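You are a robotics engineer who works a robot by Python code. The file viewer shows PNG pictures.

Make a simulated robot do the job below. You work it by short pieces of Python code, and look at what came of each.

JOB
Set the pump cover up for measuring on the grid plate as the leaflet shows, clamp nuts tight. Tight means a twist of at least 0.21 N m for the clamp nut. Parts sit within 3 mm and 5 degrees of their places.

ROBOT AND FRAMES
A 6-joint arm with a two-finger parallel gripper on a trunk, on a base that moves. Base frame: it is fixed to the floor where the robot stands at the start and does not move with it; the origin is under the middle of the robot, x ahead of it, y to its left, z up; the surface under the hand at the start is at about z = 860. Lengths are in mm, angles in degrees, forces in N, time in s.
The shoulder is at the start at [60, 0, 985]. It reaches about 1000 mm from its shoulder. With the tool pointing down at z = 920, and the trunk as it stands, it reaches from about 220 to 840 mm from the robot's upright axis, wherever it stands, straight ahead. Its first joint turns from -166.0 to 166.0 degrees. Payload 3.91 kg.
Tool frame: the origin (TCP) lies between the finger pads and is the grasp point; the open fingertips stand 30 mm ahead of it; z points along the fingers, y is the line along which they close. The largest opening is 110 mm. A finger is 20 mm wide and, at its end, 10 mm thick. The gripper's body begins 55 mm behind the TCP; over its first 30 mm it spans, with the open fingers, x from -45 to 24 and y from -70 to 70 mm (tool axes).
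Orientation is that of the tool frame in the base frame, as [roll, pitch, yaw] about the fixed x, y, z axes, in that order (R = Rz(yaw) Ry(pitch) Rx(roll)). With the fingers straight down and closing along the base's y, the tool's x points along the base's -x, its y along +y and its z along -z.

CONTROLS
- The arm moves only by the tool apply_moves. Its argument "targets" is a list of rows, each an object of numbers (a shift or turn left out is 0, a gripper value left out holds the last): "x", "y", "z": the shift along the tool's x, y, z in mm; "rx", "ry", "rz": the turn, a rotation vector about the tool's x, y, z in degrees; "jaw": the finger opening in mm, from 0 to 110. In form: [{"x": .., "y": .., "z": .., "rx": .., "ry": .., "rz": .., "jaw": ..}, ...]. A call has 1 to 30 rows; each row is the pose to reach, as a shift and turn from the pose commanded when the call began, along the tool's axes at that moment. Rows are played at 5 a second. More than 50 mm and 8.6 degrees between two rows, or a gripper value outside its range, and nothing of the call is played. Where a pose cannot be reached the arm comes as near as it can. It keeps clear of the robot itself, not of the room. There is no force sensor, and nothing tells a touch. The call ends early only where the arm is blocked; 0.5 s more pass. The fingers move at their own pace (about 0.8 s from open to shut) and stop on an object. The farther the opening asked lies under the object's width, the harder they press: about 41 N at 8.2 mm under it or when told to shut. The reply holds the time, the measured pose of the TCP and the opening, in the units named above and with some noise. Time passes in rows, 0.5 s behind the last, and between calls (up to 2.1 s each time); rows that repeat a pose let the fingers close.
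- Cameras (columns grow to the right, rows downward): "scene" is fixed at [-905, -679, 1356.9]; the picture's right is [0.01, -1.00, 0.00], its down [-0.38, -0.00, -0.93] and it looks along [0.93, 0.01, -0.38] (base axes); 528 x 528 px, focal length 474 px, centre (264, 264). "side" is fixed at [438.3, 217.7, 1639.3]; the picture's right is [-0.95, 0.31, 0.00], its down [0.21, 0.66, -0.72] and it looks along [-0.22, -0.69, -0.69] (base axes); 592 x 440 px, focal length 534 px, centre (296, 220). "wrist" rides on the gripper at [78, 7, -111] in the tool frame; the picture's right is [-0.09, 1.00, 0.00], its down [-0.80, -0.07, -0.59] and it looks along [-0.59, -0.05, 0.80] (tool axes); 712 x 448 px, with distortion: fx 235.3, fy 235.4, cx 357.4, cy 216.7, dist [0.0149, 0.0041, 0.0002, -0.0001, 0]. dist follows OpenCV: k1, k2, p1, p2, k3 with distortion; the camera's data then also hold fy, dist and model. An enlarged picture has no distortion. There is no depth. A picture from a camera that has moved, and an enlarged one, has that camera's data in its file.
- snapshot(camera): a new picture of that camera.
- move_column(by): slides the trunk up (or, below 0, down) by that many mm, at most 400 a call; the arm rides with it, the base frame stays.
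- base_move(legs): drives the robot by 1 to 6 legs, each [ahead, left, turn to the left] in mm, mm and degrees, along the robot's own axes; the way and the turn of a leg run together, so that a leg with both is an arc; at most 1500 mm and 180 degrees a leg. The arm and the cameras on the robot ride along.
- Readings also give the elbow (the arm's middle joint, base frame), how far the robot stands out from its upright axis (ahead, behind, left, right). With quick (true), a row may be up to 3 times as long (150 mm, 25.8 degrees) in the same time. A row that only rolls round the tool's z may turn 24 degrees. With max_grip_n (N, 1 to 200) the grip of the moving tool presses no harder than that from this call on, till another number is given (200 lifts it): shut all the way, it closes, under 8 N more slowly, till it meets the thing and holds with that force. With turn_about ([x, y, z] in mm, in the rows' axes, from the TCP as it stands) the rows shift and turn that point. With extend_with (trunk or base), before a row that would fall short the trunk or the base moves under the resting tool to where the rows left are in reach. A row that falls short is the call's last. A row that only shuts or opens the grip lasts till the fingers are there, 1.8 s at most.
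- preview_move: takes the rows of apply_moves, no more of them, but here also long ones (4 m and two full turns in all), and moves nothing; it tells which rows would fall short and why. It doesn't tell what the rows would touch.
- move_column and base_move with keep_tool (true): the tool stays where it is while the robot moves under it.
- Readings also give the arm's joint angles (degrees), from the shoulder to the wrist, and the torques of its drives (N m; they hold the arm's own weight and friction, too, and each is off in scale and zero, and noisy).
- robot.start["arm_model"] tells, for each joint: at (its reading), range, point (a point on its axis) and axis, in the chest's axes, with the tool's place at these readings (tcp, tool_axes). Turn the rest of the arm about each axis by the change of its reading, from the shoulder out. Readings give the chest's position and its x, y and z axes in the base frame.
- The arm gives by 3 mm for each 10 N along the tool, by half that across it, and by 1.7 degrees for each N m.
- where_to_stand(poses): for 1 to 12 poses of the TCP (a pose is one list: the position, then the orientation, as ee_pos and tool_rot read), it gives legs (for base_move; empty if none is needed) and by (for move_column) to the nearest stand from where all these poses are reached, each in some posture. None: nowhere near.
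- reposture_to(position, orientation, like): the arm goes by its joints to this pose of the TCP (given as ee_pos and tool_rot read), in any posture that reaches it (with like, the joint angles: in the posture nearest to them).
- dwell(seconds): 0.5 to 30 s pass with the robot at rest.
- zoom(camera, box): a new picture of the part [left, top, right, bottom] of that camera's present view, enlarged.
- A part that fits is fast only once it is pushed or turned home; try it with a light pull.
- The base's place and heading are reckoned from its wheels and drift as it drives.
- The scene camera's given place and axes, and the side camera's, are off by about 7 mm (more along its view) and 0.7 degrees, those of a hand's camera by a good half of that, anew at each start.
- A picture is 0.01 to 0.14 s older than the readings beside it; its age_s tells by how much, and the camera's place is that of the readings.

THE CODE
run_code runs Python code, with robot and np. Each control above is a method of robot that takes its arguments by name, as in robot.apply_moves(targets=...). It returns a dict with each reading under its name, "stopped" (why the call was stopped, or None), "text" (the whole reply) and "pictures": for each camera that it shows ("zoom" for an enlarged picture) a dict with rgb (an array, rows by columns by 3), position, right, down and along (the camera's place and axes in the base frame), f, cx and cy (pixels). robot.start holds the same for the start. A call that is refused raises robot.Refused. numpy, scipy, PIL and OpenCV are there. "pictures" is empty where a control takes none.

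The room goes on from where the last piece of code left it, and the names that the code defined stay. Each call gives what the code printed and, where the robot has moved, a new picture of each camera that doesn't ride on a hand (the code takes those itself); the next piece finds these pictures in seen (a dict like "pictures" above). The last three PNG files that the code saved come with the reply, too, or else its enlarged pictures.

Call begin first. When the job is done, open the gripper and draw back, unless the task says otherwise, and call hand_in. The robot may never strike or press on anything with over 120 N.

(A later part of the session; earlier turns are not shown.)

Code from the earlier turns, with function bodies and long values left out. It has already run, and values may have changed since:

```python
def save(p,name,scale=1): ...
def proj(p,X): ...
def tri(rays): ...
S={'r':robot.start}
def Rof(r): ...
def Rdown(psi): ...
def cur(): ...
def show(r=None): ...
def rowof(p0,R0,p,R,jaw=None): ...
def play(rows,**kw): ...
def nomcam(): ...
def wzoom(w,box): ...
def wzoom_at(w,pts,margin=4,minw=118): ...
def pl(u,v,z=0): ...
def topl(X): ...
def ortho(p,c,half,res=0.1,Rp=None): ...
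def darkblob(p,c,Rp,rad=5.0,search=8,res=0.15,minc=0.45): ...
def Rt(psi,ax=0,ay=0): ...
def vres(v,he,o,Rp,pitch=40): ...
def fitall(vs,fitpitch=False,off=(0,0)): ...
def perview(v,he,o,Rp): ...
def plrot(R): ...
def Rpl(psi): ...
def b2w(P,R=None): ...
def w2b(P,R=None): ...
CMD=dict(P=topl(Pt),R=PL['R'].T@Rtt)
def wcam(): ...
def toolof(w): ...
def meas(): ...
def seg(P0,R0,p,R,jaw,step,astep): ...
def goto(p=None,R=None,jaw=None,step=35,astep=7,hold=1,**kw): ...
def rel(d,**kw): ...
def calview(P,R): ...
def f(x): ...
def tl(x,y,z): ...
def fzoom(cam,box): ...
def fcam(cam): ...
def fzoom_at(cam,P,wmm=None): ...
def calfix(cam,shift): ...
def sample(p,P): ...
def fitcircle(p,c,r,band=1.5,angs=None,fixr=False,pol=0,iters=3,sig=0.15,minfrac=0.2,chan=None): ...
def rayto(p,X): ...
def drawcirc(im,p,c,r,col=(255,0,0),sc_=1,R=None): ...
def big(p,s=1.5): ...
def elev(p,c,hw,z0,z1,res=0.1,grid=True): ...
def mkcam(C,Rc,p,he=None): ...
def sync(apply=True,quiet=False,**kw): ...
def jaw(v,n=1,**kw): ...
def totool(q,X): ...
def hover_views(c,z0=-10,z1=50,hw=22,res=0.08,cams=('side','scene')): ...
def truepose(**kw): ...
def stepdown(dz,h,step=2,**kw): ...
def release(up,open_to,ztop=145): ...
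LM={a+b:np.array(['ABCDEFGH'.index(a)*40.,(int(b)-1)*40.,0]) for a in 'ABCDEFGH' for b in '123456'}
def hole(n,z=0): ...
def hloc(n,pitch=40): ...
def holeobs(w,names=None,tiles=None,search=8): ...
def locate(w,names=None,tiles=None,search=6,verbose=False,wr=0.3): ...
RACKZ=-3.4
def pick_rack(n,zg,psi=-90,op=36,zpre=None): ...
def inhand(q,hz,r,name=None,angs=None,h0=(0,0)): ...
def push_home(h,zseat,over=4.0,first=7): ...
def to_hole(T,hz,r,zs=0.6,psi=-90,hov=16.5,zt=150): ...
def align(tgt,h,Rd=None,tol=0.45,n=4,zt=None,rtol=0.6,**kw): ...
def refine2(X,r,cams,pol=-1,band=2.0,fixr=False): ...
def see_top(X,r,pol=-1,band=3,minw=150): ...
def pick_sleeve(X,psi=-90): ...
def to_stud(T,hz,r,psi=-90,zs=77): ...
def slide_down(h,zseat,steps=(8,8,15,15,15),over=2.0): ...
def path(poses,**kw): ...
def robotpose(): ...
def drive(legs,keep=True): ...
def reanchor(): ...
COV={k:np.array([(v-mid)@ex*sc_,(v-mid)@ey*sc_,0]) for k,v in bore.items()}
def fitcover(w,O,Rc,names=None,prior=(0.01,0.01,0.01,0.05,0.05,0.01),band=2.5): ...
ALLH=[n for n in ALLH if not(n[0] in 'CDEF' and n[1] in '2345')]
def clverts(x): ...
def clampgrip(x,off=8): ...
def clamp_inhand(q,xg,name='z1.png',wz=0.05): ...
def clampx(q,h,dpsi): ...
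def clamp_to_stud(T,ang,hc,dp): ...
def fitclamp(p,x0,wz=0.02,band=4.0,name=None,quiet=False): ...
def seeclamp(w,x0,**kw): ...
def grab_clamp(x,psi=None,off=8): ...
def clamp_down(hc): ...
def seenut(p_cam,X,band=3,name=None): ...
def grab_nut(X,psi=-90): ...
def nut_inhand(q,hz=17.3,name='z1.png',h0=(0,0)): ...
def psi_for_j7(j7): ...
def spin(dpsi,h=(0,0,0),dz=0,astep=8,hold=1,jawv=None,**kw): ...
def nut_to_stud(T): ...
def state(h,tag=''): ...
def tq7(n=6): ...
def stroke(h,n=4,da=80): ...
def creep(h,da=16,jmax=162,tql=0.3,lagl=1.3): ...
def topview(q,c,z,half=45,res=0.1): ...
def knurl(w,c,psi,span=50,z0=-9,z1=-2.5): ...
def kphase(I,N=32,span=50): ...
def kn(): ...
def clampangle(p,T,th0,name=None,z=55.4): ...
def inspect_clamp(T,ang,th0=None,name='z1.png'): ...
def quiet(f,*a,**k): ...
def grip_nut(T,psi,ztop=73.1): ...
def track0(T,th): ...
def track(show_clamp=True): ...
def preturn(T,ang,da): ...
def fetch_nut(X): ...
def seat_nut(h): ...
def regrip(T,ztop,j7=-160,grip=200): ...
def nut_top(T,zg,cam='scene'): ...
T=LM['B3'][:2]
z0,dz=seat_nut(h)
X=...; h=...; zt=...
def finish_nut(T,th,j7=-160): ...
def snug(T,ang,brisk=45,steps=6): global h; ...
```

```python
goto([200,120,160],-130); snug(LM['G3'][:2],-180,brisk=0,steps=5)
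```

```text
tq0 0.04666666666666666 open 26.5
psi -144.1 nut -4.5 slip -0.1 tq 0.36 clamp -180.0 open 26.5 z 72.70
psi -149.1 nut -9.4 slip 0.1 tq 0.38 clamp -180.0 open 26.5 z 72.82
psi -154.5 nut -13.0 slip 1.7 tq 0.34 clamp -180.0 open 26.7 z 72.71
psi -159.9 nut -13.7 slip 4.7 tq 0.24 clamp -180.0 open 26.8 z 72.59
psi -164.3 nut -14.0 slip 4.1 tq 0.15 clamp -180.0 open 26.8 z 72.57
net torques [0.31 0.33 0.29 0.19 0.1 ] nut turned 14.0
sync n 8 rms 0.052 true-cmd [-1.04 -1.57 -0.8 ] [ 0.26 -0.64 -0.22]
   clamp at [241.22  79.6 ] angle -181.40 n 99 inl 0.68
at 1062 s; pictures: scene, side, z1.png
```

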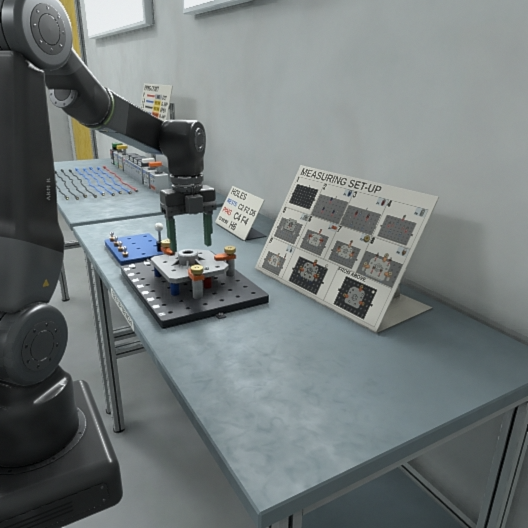

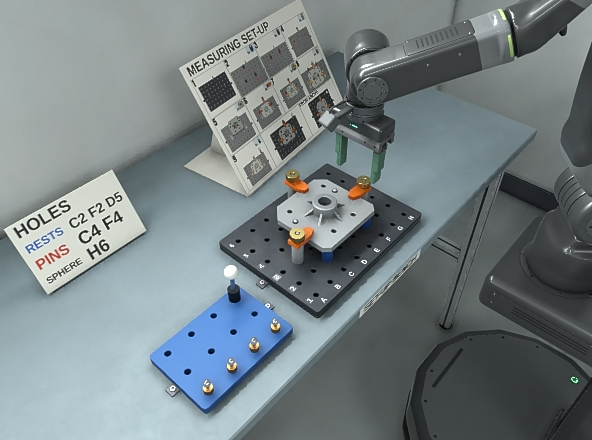

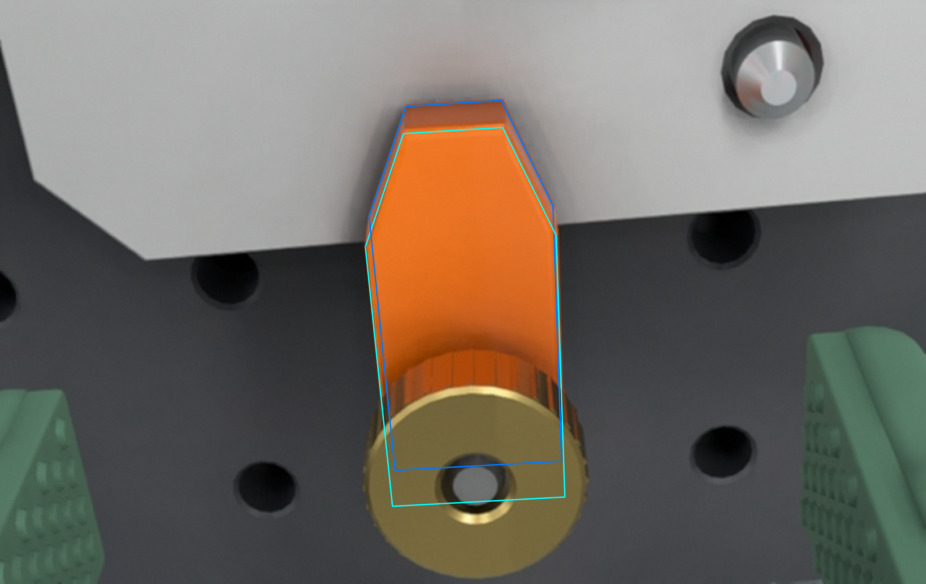

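```python
goto([200,90,230],-90,jaw=30); sync()
drive([[0,330,0]])
q=reanchor()
def pick_rack(n,zg,psi=-90,op=36,zpre=None,grip=35):
    c=LM[n][:2]
    goto([*c,max(CMD['P'][2],135)],psi,jaw=op); sync()
    goto([*c,zpre or zg+40],psi,step=25); sync()
    goto([*c,zg+8],psi,step=14); sync()
    goto([*c,zg],psi,step=8)
    jaw(0,max_grip_n=grip); jaw(0)
    q,P,R=truepose(); hz=P[2]-RACKZ; print('grip at',P,'open',S['r']['opening'],'hz',hz)
    rel([0,0,8],step=4,hold=0); rel([0,0,16],step=8,hold=0)
    ALLH.append(n); return hz
hz=pick_rack('r00',29,op=30)
cc=CMD['P'][:2]
save(np.hstack([elev(fzoom_at(cam,[*cc,25]),cc,22,-10,60,0.09) for cam in('side','scene')]),'z2.png')
q,P,R=truepose(); h,im=inhand(q,hz,8); save(im,'z1.png')
```

```text
sync n 19 rms 0.101 true-cmd [0.66 0.72 0.31] [-0.24  0.17  0.25]
clock: 1072.2
ee_pos: [101.9, -515.3, 1111.9]
tool_rot: [179.7, -0.2, 120.0]
opening: 29.7
joint angles: [4.4, 12.4, 0.0, 85.6, 0.3, 82.2, -4.3]
joint torques: [1.96, -10.54, -0.95, -13.58, -1.18, -0.05, -0.06]
elbow: [5.6, -174.0, 1417.1]
trunk travel left (down, up): [-400.0, 140.0]
robot x, y, heading: [-42.5, -83.4, -60.0]
stands out: [492.0, 280.0, 280.0, 280.0]
chest position: [-40.8, -80.8, 984.7]
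chest axes: [[0.5014, -0.8652, -0.0005], [0.8652, 0.5014, -0.0002], [0.0004, -0.0003, 1.0]]
robot (array([ 111.13, -354.78]), np.float64(90.17606043359893)) tool [200.65  91.73 230.16] [-89.82  -0.3   -0.2 ]
sync n 18 rms 0.100 true-cmd [-0.12 -0.6  -0.47] [-0.03  0.   -0.02]
sync n 19 rms 0.117 true-cmd [0.02 0.   0.01] [-0.  0.  0.]
drift [-0.1  -0.59 -0.47] -0.015438976870356669 robot (array([ 110.91, -355.35]), np.float64(90.16062145672859))
sync n 20 rms 0.111 true-cmd [-1.18 -0.32 -0.46] [-0.07 -0.26  0.08]
sync n 10 rms 0.085 true-cmd [-0.71  0.29  0.51] [0.01 0.2  0.14]
sync n 9 rms 0.094 true-cmd [ 0.41  0.3  -0.49] [ 0.02  0.14 -0.36]
grip at [-99.93   5.21  29.17] open 14.3 hz 32.57088710458748
in hand [-0.34 -0.04 32.57] score 0.9333333333333333
at 1081 s; pictures: scene, side, z2.png, z1.png
```

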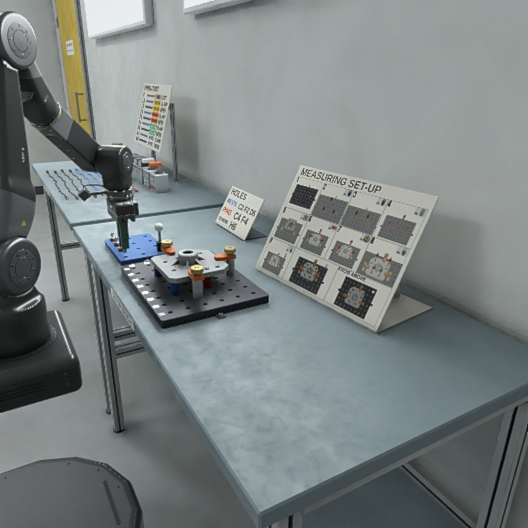

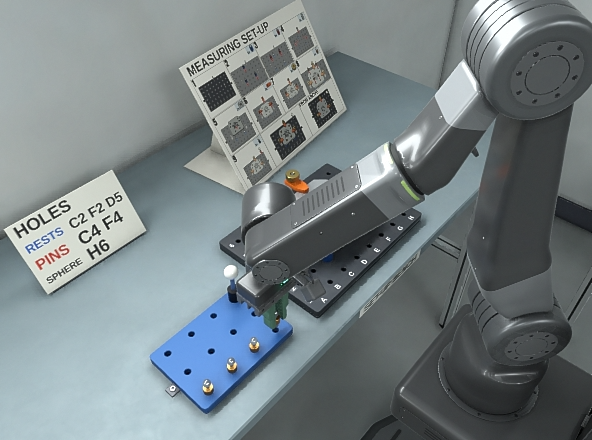

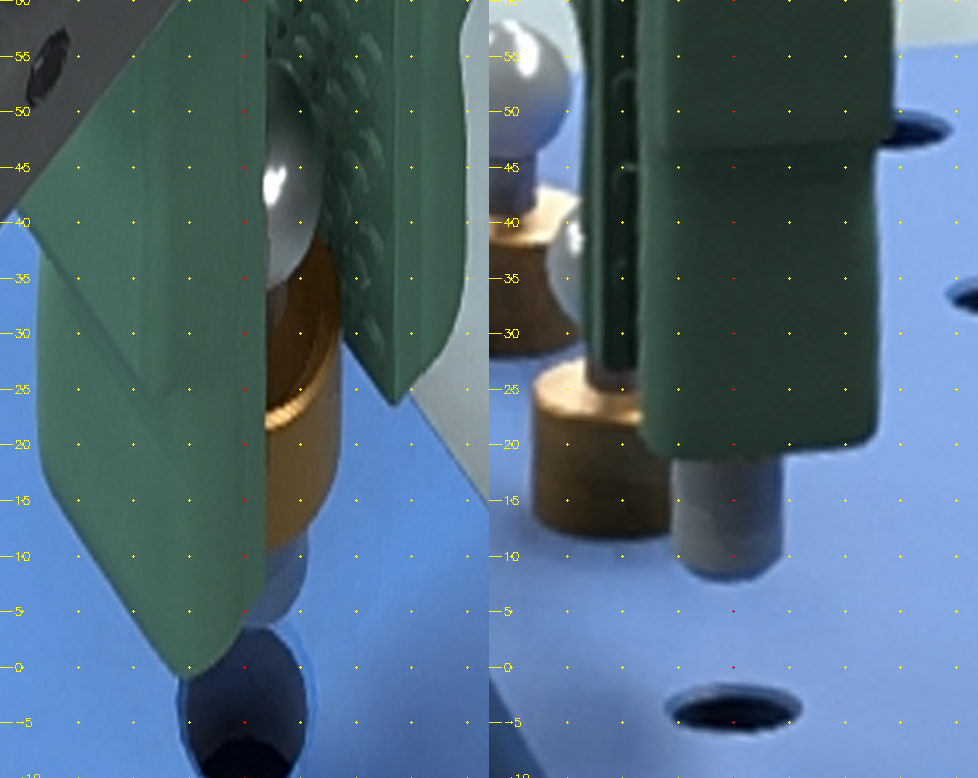

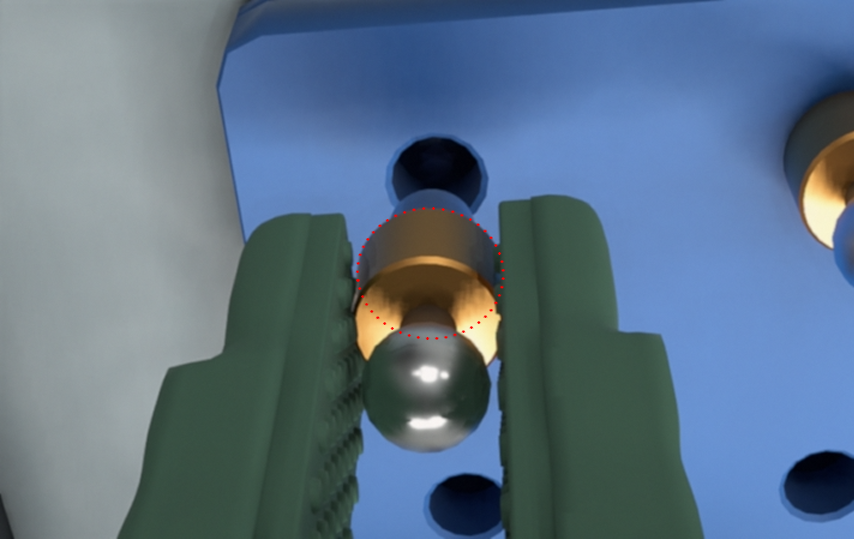

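```python
CTOP=46.4
def ball_to(n,hz,h0=(0,0)):
    T=(COV[n]+[140.05,120.15,0])[:2]
    goto([*CMD['P'][:2],160],step=30,hold=0)
    goto([*T,160],-90); sync(); goto([*T,hz+CTOP+48],-90,step=20)
    q,P,R=truepose(); z=wzoom_at(q,[[*T,45.3]]); c=fitcircle(z,[*T,45.3],5.03,band=1.2,pol=1); print('hole seen',c[0][:2]-T,c[1:])
    if c[2]>0.7 and np.linalg.norm(c[0][:2]-T)<1: T=(T+c[0][:2])/2
    goto([*T,hz+CTOP+16.5],step=10)
    q,P,R=truepose(); h,im=inhand(q,hz,8,h0=h0); 
    q=align(T,h,Rdown(-90))
    save(wzoom_at(q,[[*T,60]],minw=130),'z1.png',1.2)
    save(np.hstack(hover_views(T,CTOP-10,CTOP+50)),'z2.png'); return T,h
T,h=ball_to('bA',hz)
```

```text
sync n 13 rms 0.073 true-cmd [-0.5   0.83 -0.16] [-0.04  0.03  0.16]
hole seen [-0.35 -0.25] (5.049251418409286, 0.9555555555555556)
in hand [-0.39 -0.02 32.57] score 0.8222222222222222
  align err [-0.02  0.36  0.  ] [ 0.   -0.06 -0.16] n 11 z 64.29
at 1087 s; pictures: scene, side, z1.png, z2.png
```

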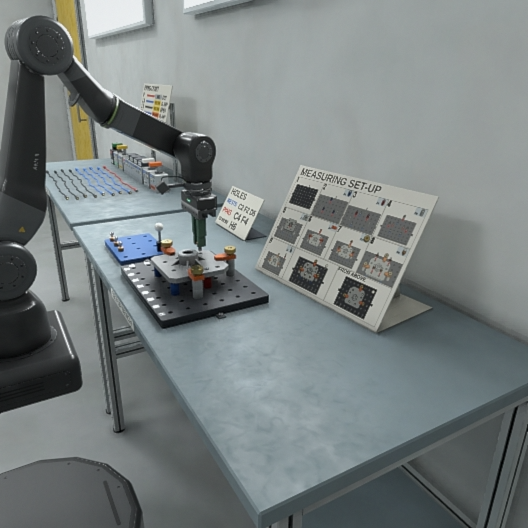

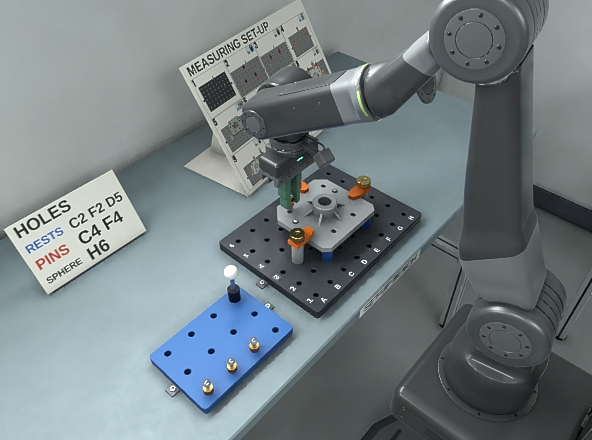

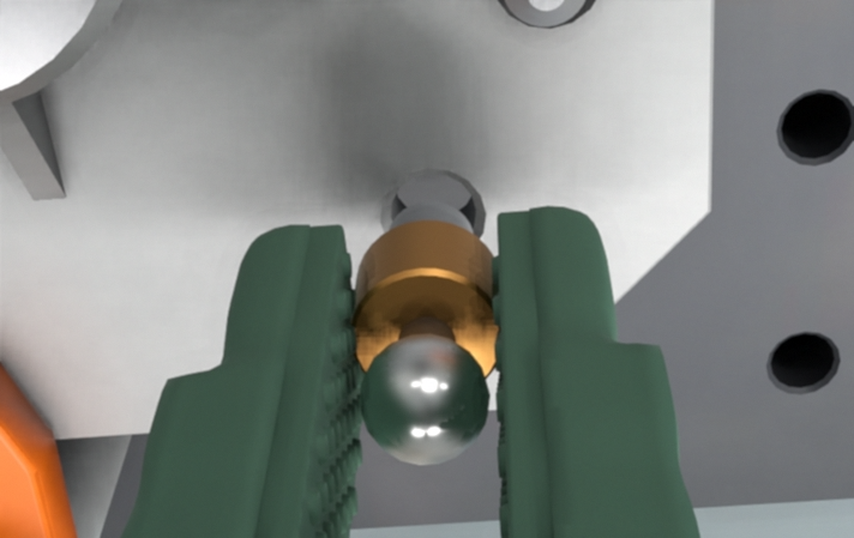

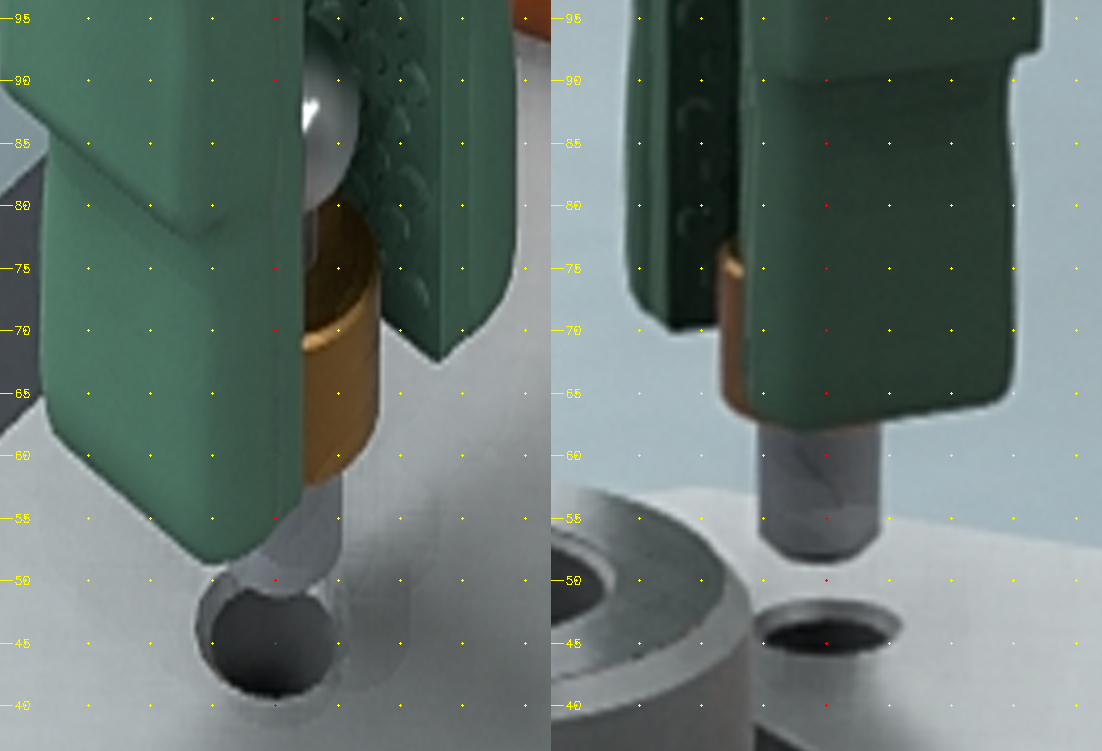

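```python
rel([-0.1,0.55,0])
ok,dz=push_home(h,CTOP)
def ball_release(dz):
    rel([0,0,dz-0.5],step=3,hold=0); jaw(25); jaw(25); rel([0,0,36],step=12,hold=0); goto([*CMD['P'][:2],150],hold=0)
if ok:
    ball_release(dz)
    a=hover_views(T,CTOP-10,CTOP+35,res=0.1); save(np.hstack(a),'z3.png')
    hz=pick_rack('r10',29,op=30)
    T,h=ball_to('bB',hz)
```

```text
down: held pt [ 94.48 148.22  57.32] true-cmd [-0.33  0.01  0.03] tq -14.46 -10.57 n 11
  down: held pt [ 94.58 148.28  52.24] true-cmd [-0.25  0.07 -0.05] tq -14.54 -10.25 n 11
  down: held pt [ 94.74 148.6   47.28] true-cmd [-0.09  0.46 -0.  ] tq -14.68 -11.95 n 11
  down: held pt [ 94.57 148.44  46.07] true-cmd [-0.27  0.15  3.67] tq -11.06 -7.26 n 10
seated, gap -0.33
sync n 18 rms 0.094 true-cmd [-1.18  2.15 -1.75] [ 0.04 -0.3  -0.34]
sync n 10 rms 0.103 true-cmd [ 0.64 -0.52 -0.54] [ 0.17 -0.01  0.15]
sync n 7 rms 0.054 true-cmd [ 0.07 -0.75  0.29] [-0.17  0.2   0.14]
grip at [-150.      5.08   29.78] open 14.4 hz 33.18225917332814
sync n 10 rms 0.083 true-cmd [-1.   -0.12  1.32] [ 0.05 -0.3   0.01]
hole seen [-0.73  0.03] (5.025672997009591, 1.0)
in hand [-0.1  -0.01 33.18] score 0.8888888888888888
  align err [-0.12  0.81  0.  ] [-0.15 -0.07  0.08] n 8 z 63.34
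  align err [-0.2   0.07  0.  ] [-0.18 -0.08  0.08] n 8 z 62.3
at 1112 s; pictures: scene, side, z3.png, z1.png, z2.png
```

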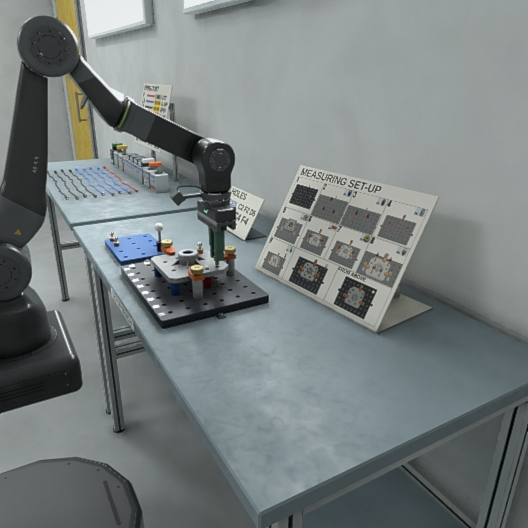

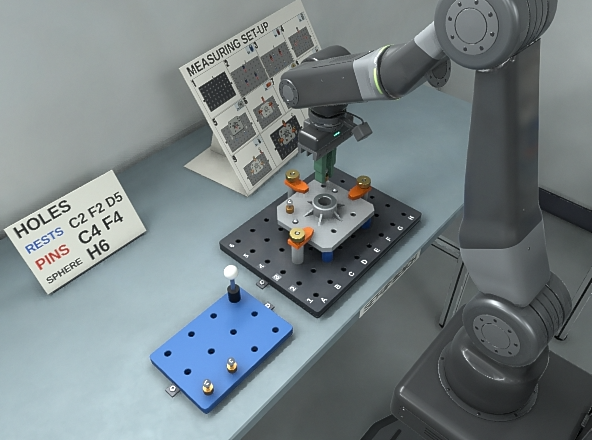

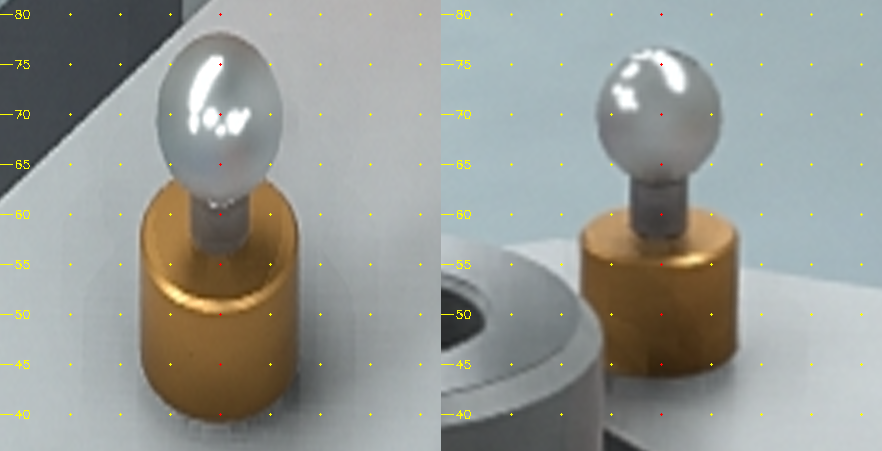

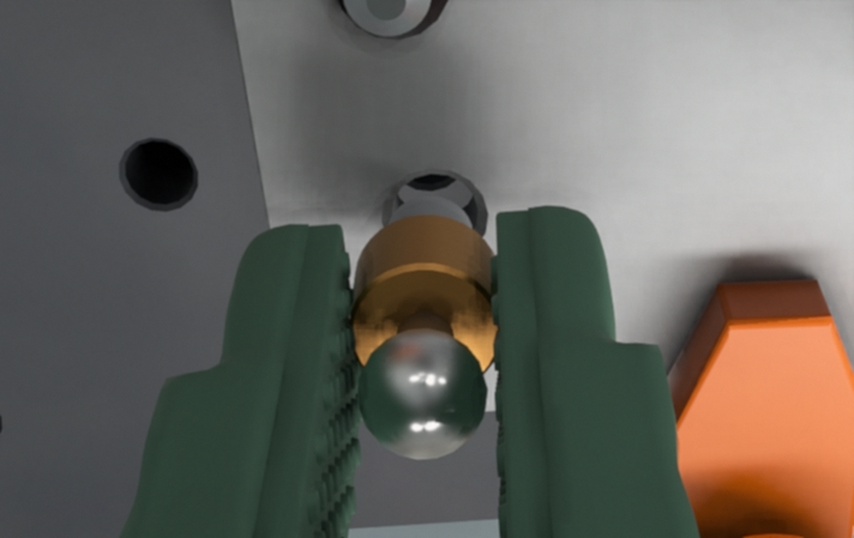

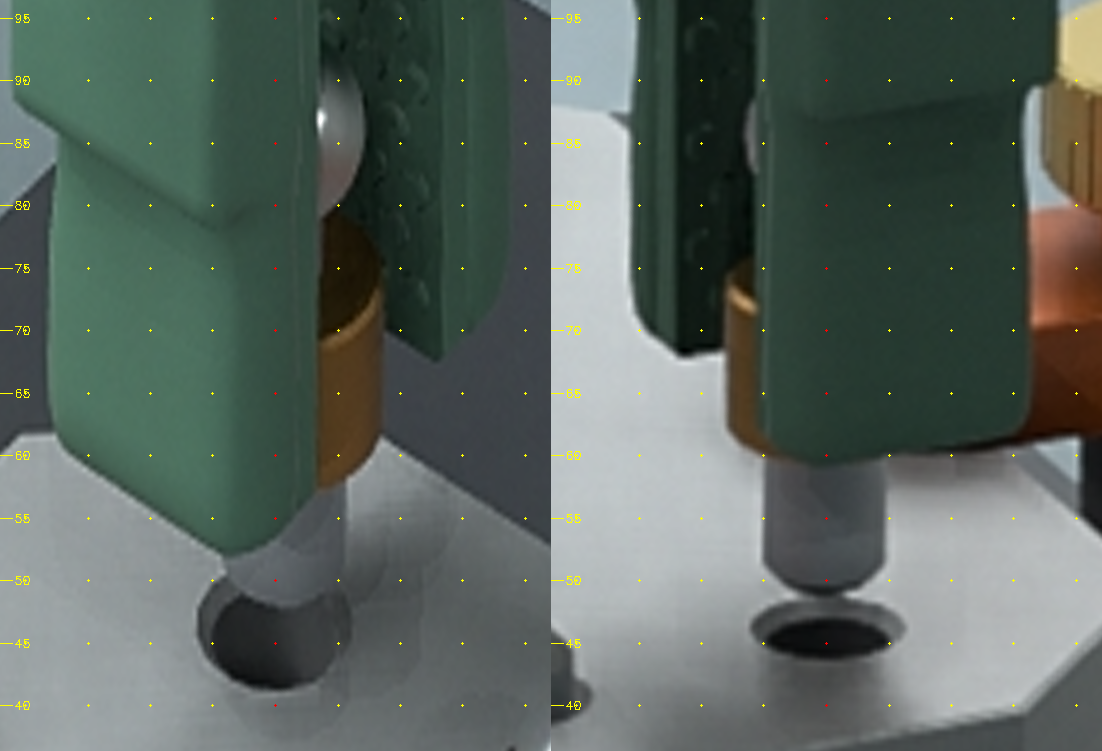

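```python
rel([-0.5,0.5,0])
ok,dz=push_home(h,CTOP)
if ok:
    ball_release(dz)
    a=hover_views(T,CTOP-10,CTOP+35,res=0.1); save(np.hstack(a),'z3.png')
    hz=pick_rack('r20',29,op=30)
    T,h=ball_to('bD',hz)
```

```text
down: held pt [196.43 148.88  56.17] true-cmd [-0.86  0.25  0.35] tq -14.66 -10.47 n 8
  down: held pt [197.29 148.74  51.06] true-cmd [-0.03  0.1   0.24] tq -13.89 -10.46 n 8
  down: held pt [197.28 148.6   46.08] true-cmd [-0.03 -0.02  0.26] tq -14.7 -9.98 n 8
  down: held pt [197.29 148.62  45.97] true-cmd [-0.06 -0.05  3.89] tq -11.69 -7.81 n 8
seated, gap -0.43
sync n 17 rms 0.090 true-cmd [0.95 0.99 0.89] [-0.17  0.02 -0.07]
sync n 10 rms 0.050 true-cmd [0.29 0.67 1.09] [-0.16  0.02 -0.05]
sync n 5 rms 0.036 true-cmd [-0.69 -0.2  -1.33] [-0.14  0.01 -0.05]
grip at [-200.57    4.69   29.55] open 14.4 hz 32.94903333964745
sync n 19 rms 0.078 true-cmd [-0.74 -0.4   0.55] [ 0.37 -0.11 -0.06]
hole seen [-0.18  0.06] (5.022886739105944, 1.0)
in hand [ 1.66  1.47 32.96] score 0.4444444444444444
  align err [2.07 1.25 0.  ] [ 0.21 -0.21  0.02] n 17 z 62.17
  align err [-0.39 -0.08  0.  ] [ 0.2  -0.22  0.03] n 17 z 62.86
at 1138 s; pictures: scene, side, z3.png, z1.png, z2.png
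```

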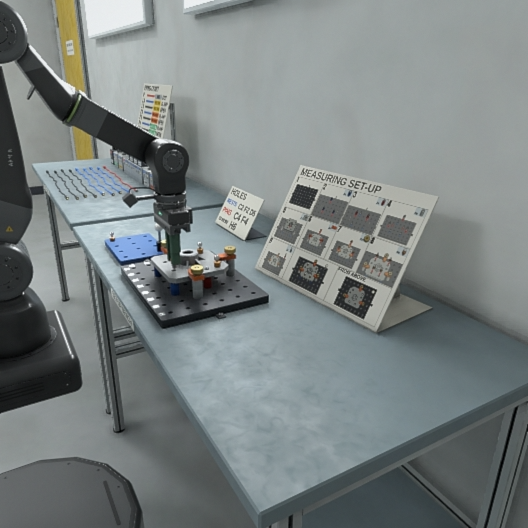

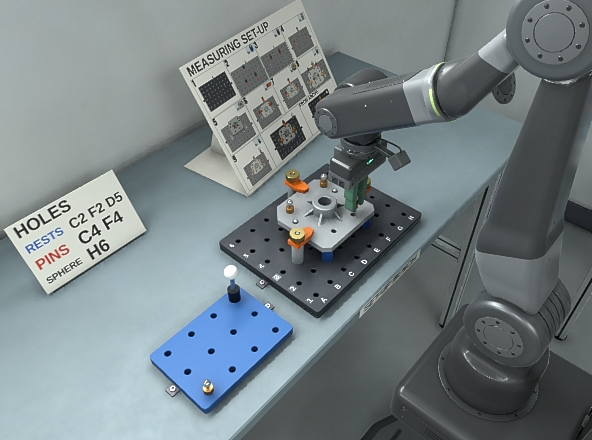

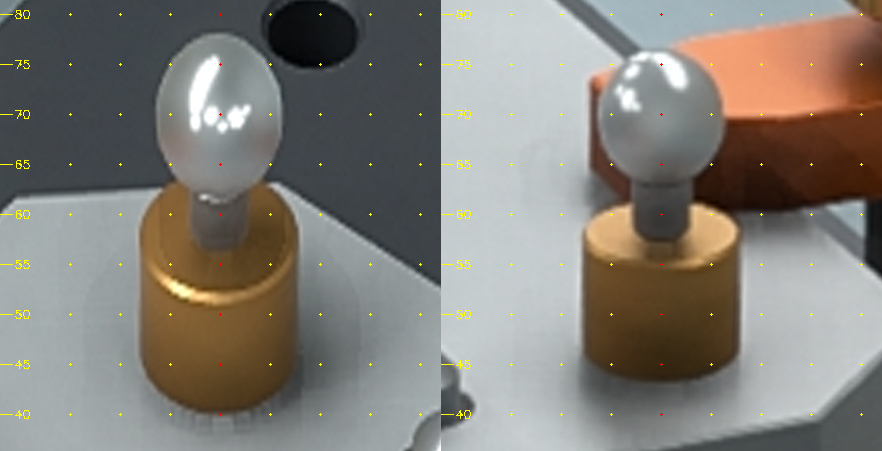

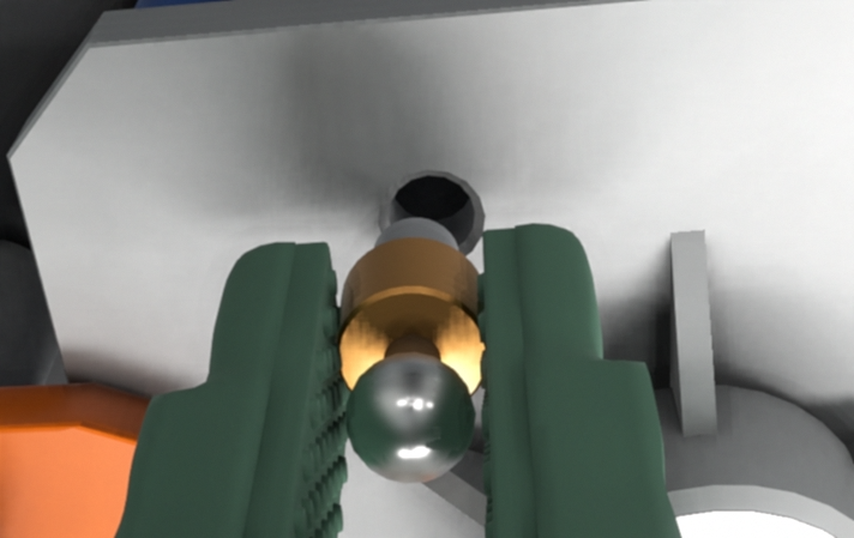

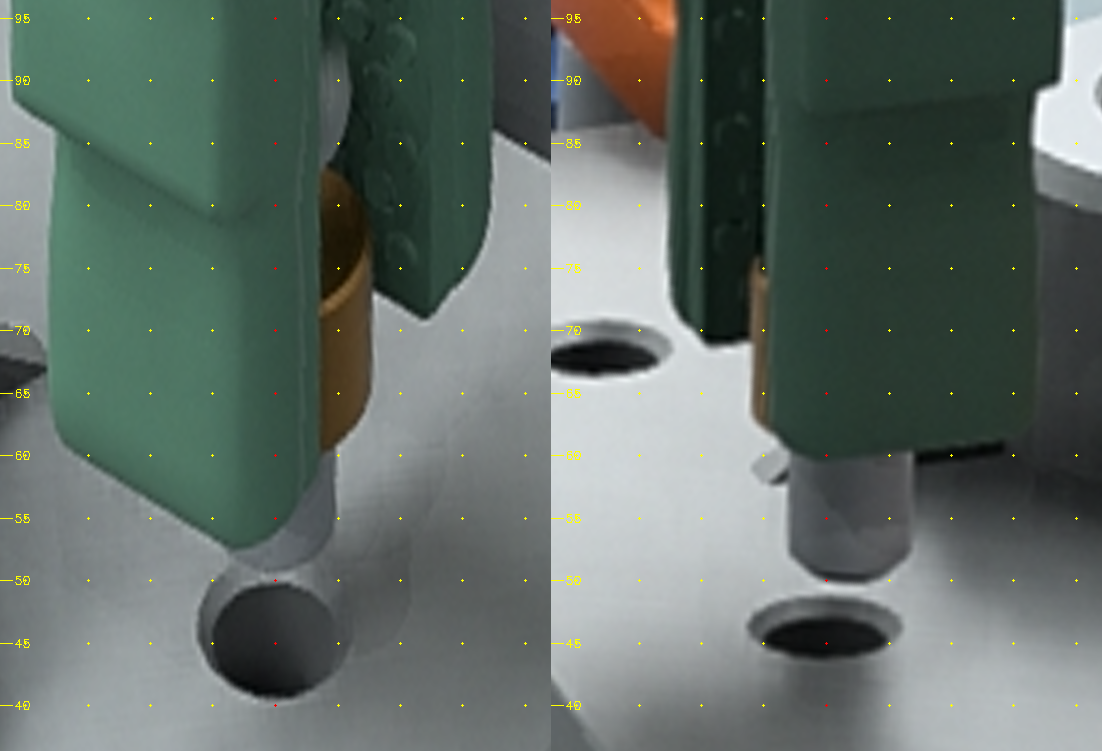

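```python
def inhand(q,hz,r,name=None,angs=None,h0=(0,0),chan=None):
    P,R=toolof(q); c0=P+R@np.array([h0[0],h0[1],hz])
    psi=np.degrees(np.arctan2(R[1,0],R[0,0]))
    z=wzoom_at(q,[c0],minw=130)
    c=fitcircle(z,c0,r,band=2.0,angs=psi+np.arange(-60,61,3),fixr=True,chan=(-1,0,1) if r==8 else chan); h=R.T@(c[0]-P); print('in hand',h,'score',c[2])
    im=big(z,1.2); drawcirc(im,z,c[0],r,sc_=1.2)
    return h,im
q,P,R=truepose(); h,im=inhand(q,hz,8); save(im,'z1.png')
q=align(T+[-0.1,0.2],h,Rdown(-90))
save(np.hstack(hover_views(T,CTOP-10,CTOP+50)),'z2.png')
```

```text
in hand [-0.59 -0.07 32.95] score 1.0
  align err [-2.04 -2.12  0.  ] [ 0.2  -0.22  0.04] n 17 z 62.85
  align err [ 0.72 -0.11  0.  ] [ 0.17 -0.18 -0.02] n 17 z 63.2
  align err [0.4  0.17 0.  ] [ 0.19 -0.21  0.01] n 17 z 62.8
at 1139 s; pictures: scene, side, z1.png, z2.png
```

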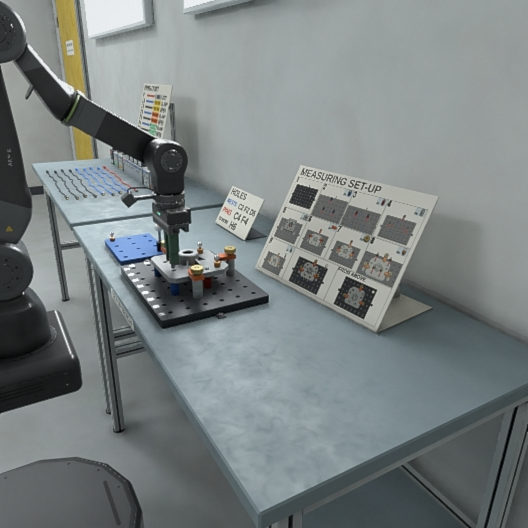

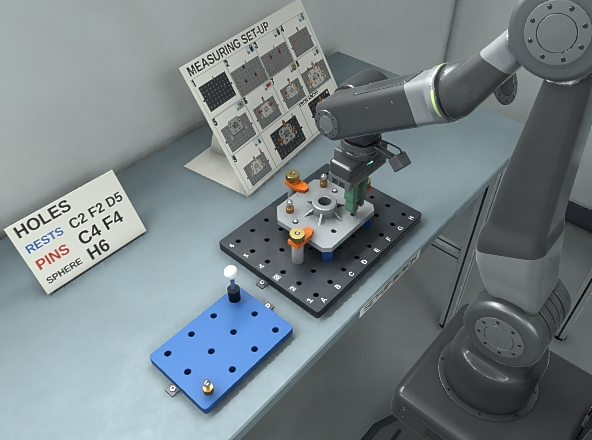

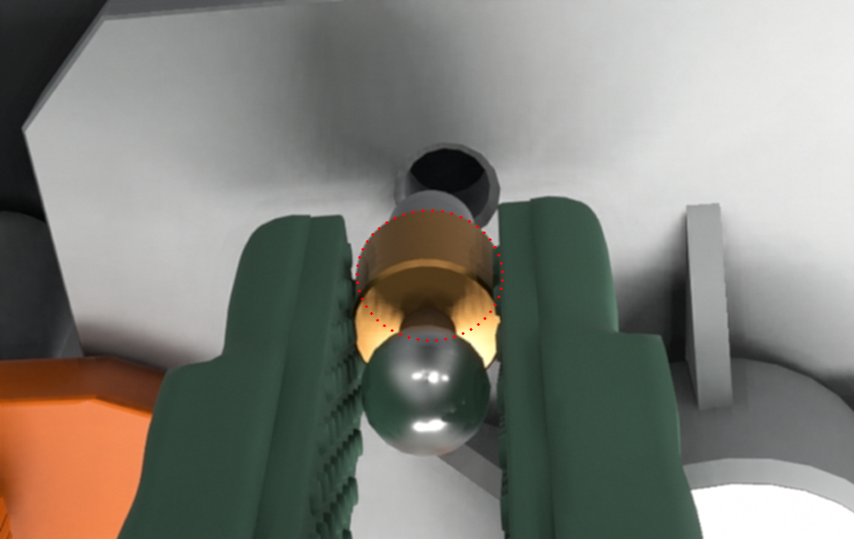

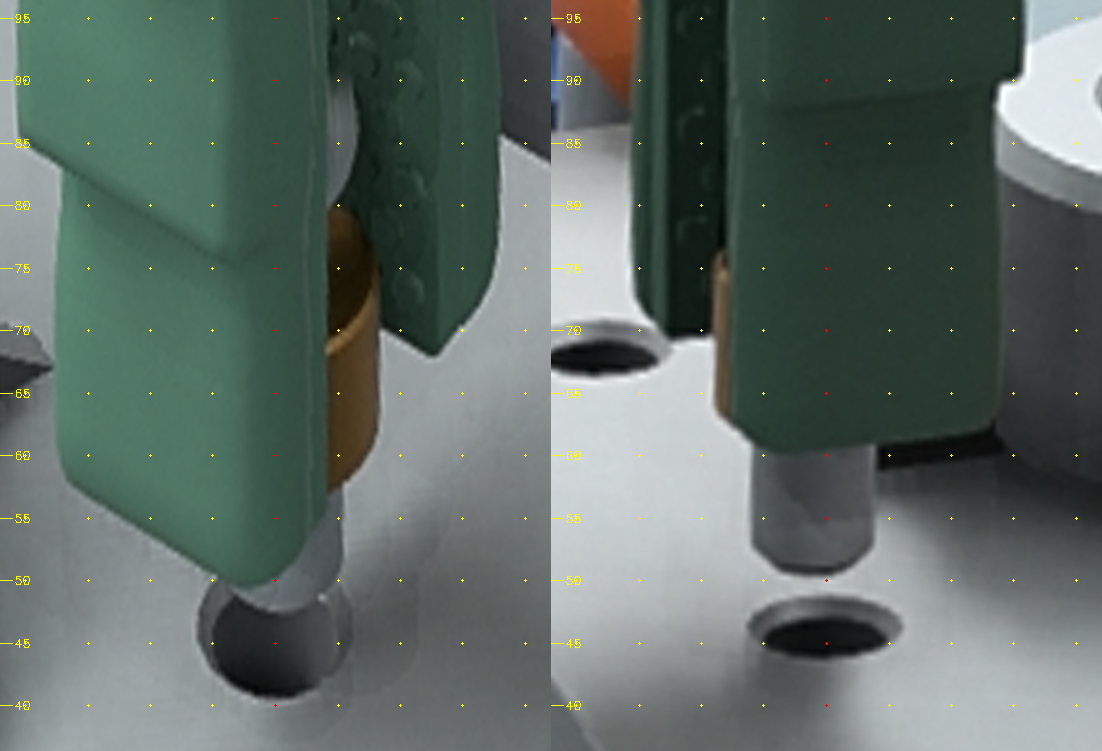

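```python
rel([0.0,0.6,0])
ok,dz=push_home(h,CTOP)
if ok:
    ball_release(dz)
    a=hover_views(T,CTOP-10,CTOP+35,res=0.1); save(np.hstack(a),'z3.png')
    hz=pick_rack('r30',29,op=30)
    T,h=ball_to('bC',hz)
```

```text
down: held pt [170.22  50.46  55.94] true-cmd [ 0.51 -0.44 -0.01] tq -9.17 -9.96 n 16
  down: held pt [170.17  51.07  51.04] true-cmd [0.47 0.19 0.09] tq -10.68 -8.08 n 16
  down: held pt [170.14  50.96  46.34] true-cmd [0.47 0.01 0.39] tq -10.18 -9.29 n 15
  down: held pt [170.12  51.    45.5 ] true-cmd [0.35 0.01 3.15] tq -8.19 -5.08 n 15
  down: held pt [170.12  50.98  45.48] true-cmd [ 0.39 -0.05  3.98] tq -6.8 -4.18 n 15
seated, gap -0.92
sync n 14 rms 0.062 true-cmd [-0.12 -1.49 -1.47] [-0.05  0.11 -0.03]
sync n 10 rms 0.043 true-cmd [ 1.15 -0.68  0.19] [ 0.23 -0.28 -0.01]
sync n 5 rms 0.031 true-cmd [ 0.17 -0.01  0.91] [-0.1  -0.08  0.49]
grip at [-250.17    4.67   29.02] open 14.5 hz 32.423369337858595
sync n 18 rms 0.093 true-cmd [ 0.59 -1.69 -1.69] [-0.01  0.13 -0.08]
hole seen [-0.17 -0.17] (5.018091025908853, 1.0)
in hand [-0.54 -0.05 32.42] score 1.0
  align err [ 0.19 -0.58  0.  ] [ 0.14 -0.19  0.02] n 19 z 63.29
  align err [ 0.47 -0.49  0.  ] [ 0.11 -0.19  0.01] n 19 z 63.27
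  align err [ 0.47 -0.52  0.  ] [ 0.1  -0.19  0.01] n 19 z 63.31
  align err [0.16 0.56 0.  ] [ 0.09 -0.19  0.02] n 19 z 62.87
  align err [0.16 0.48 0.  ] [ 0.08 -0.18  0.02] n 19 z 62.92
at 1166 s; pictures: scene, side, z3.png, z1.png, z2.png
```

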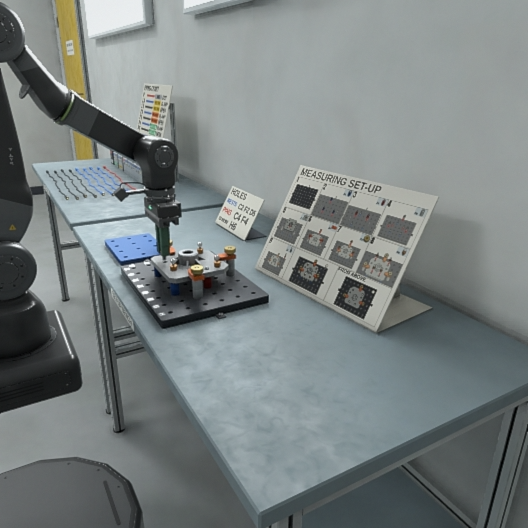

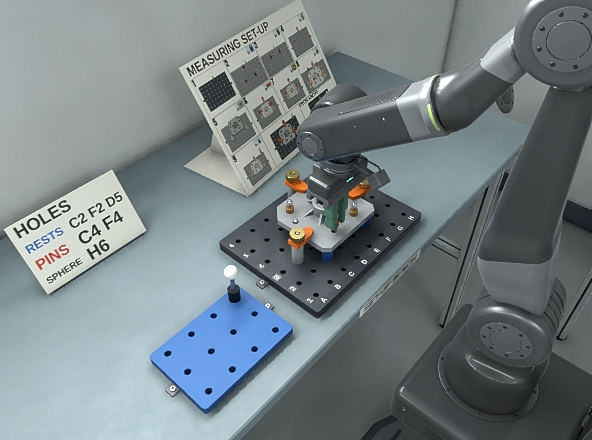

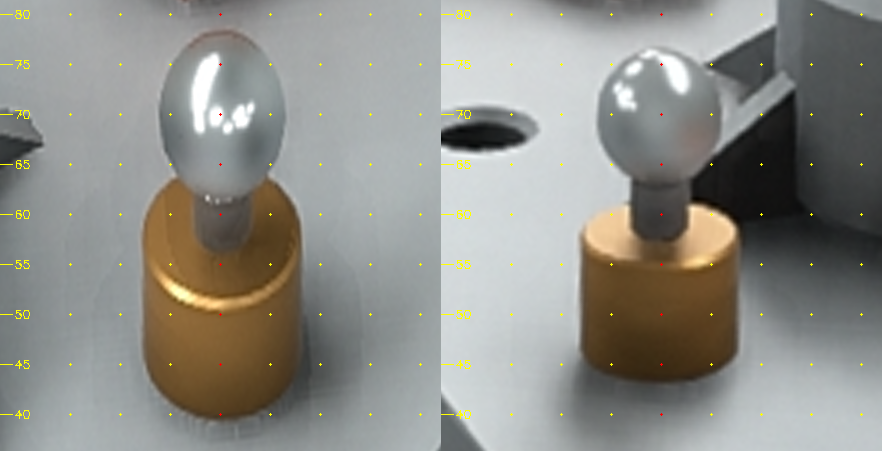

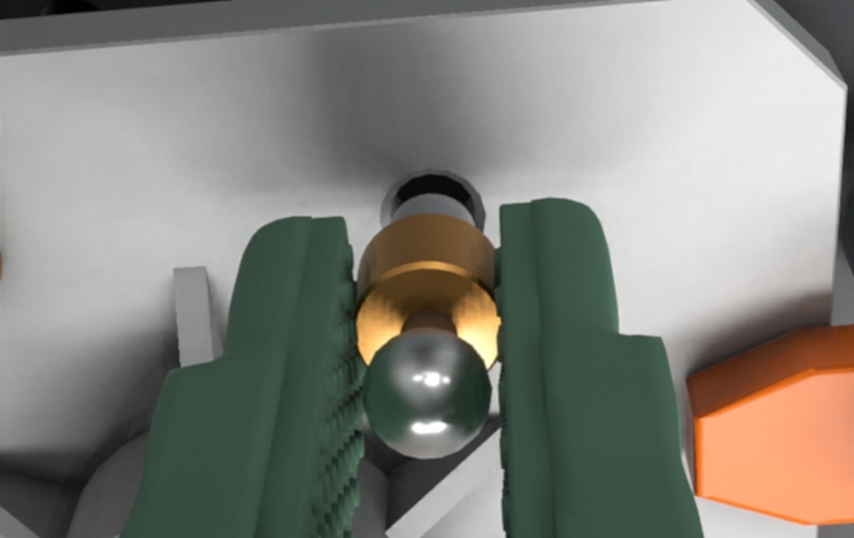

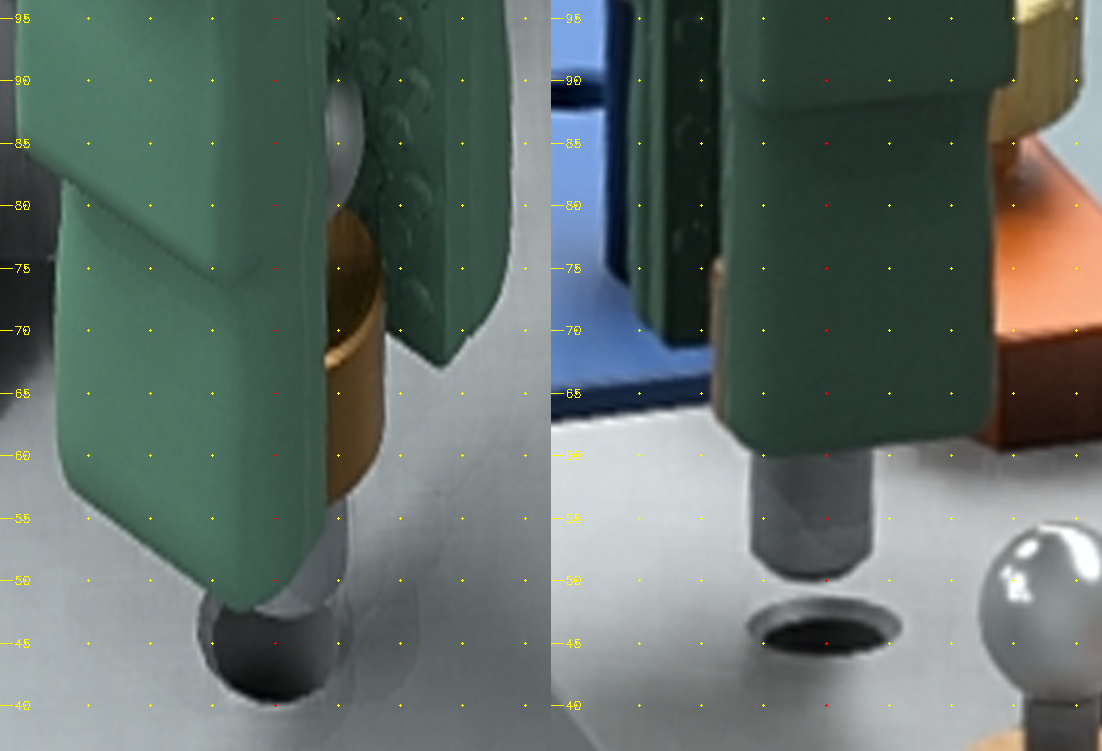

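```python
import inspect
rel([0,0.8,0]); ok,dz=push_home(h,CTOP)
print(ok,dz)
if ok: ball_release(dz)
save(np.hstack([big(fzoom_at('side',[140,100,50],330),1),]),'z1.png')
```

```text
down: held pt [109.8   50.87  56.34] true-cmd [-0.13  0.12  0.21] tq -9.91 -10.06 n 18
  down: held pt [109.95  50.92  51.17] true-cmd [0.02 0.22 0.04] tq -9.44 -9.49 n 18
  down: held pt [109.93  50.97  46.62] true-cmd [-0.    0.27  0.49] tq -9.97 -11.0 n 17
  down: held pt [109.93  50.96  45.96] true-cmd [0.   0.19 3.56] tq -8.57 -8.53 n 18
seated, gap -0.44
True 3.561673051049368
at 1174 s; pictures: scene, side, z1.png
```

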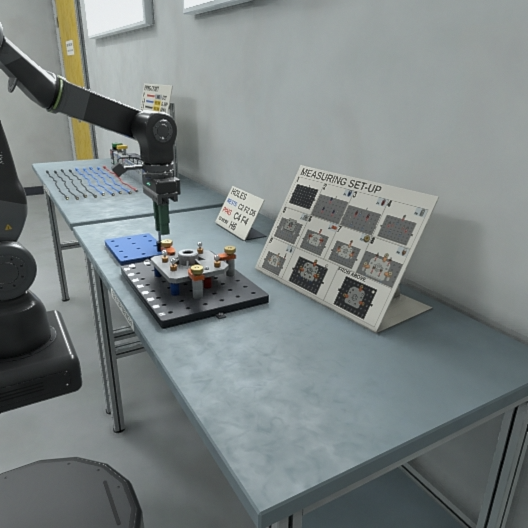

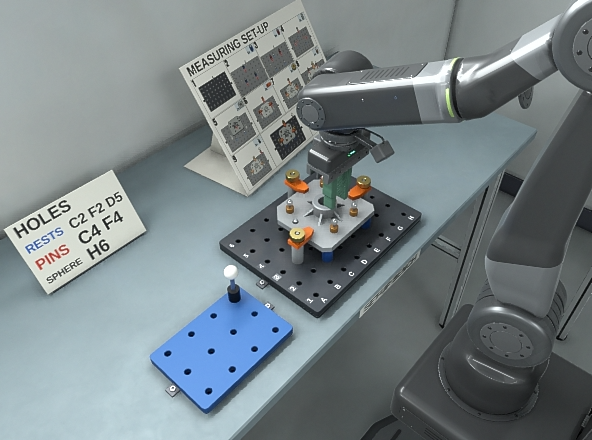

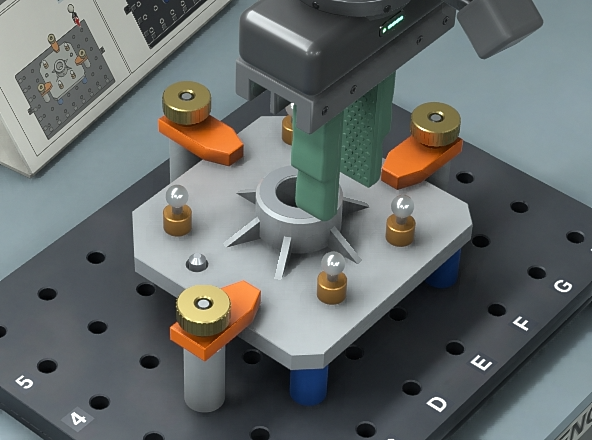

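```python
goto([CMD['P'][0],CMD['P'][1],175]); 
goto([-100,104.9,175],-90,jaw=45); sync()
c=LM['r02']
save(np.hstack(hover_views(c[:2],-15,100,hw=30,res=0.15)),'z1.png')
q=wcam()
z=wzoom_at(q,[[-100,104.9,-4],[-100,104.9,85]],minw=150)
save(z['rgb'],'z2.png')
print(S['r']['opening'], CMD)
```

```text
sync n 20 rms 0.088 true-cmd [ 0.42  0.9  -0.21] [-0.08 -0.08 -0.02]
44.7 {'P': array([-99.58, 105.8 , 174.79]), 'R': array([[-0., -1.,  0.],
       [-1.,  0., -0.],
       [ 0., -0., -1.]])}
at 1177 s; pictures: scene, side, z1.png, z2.png
```

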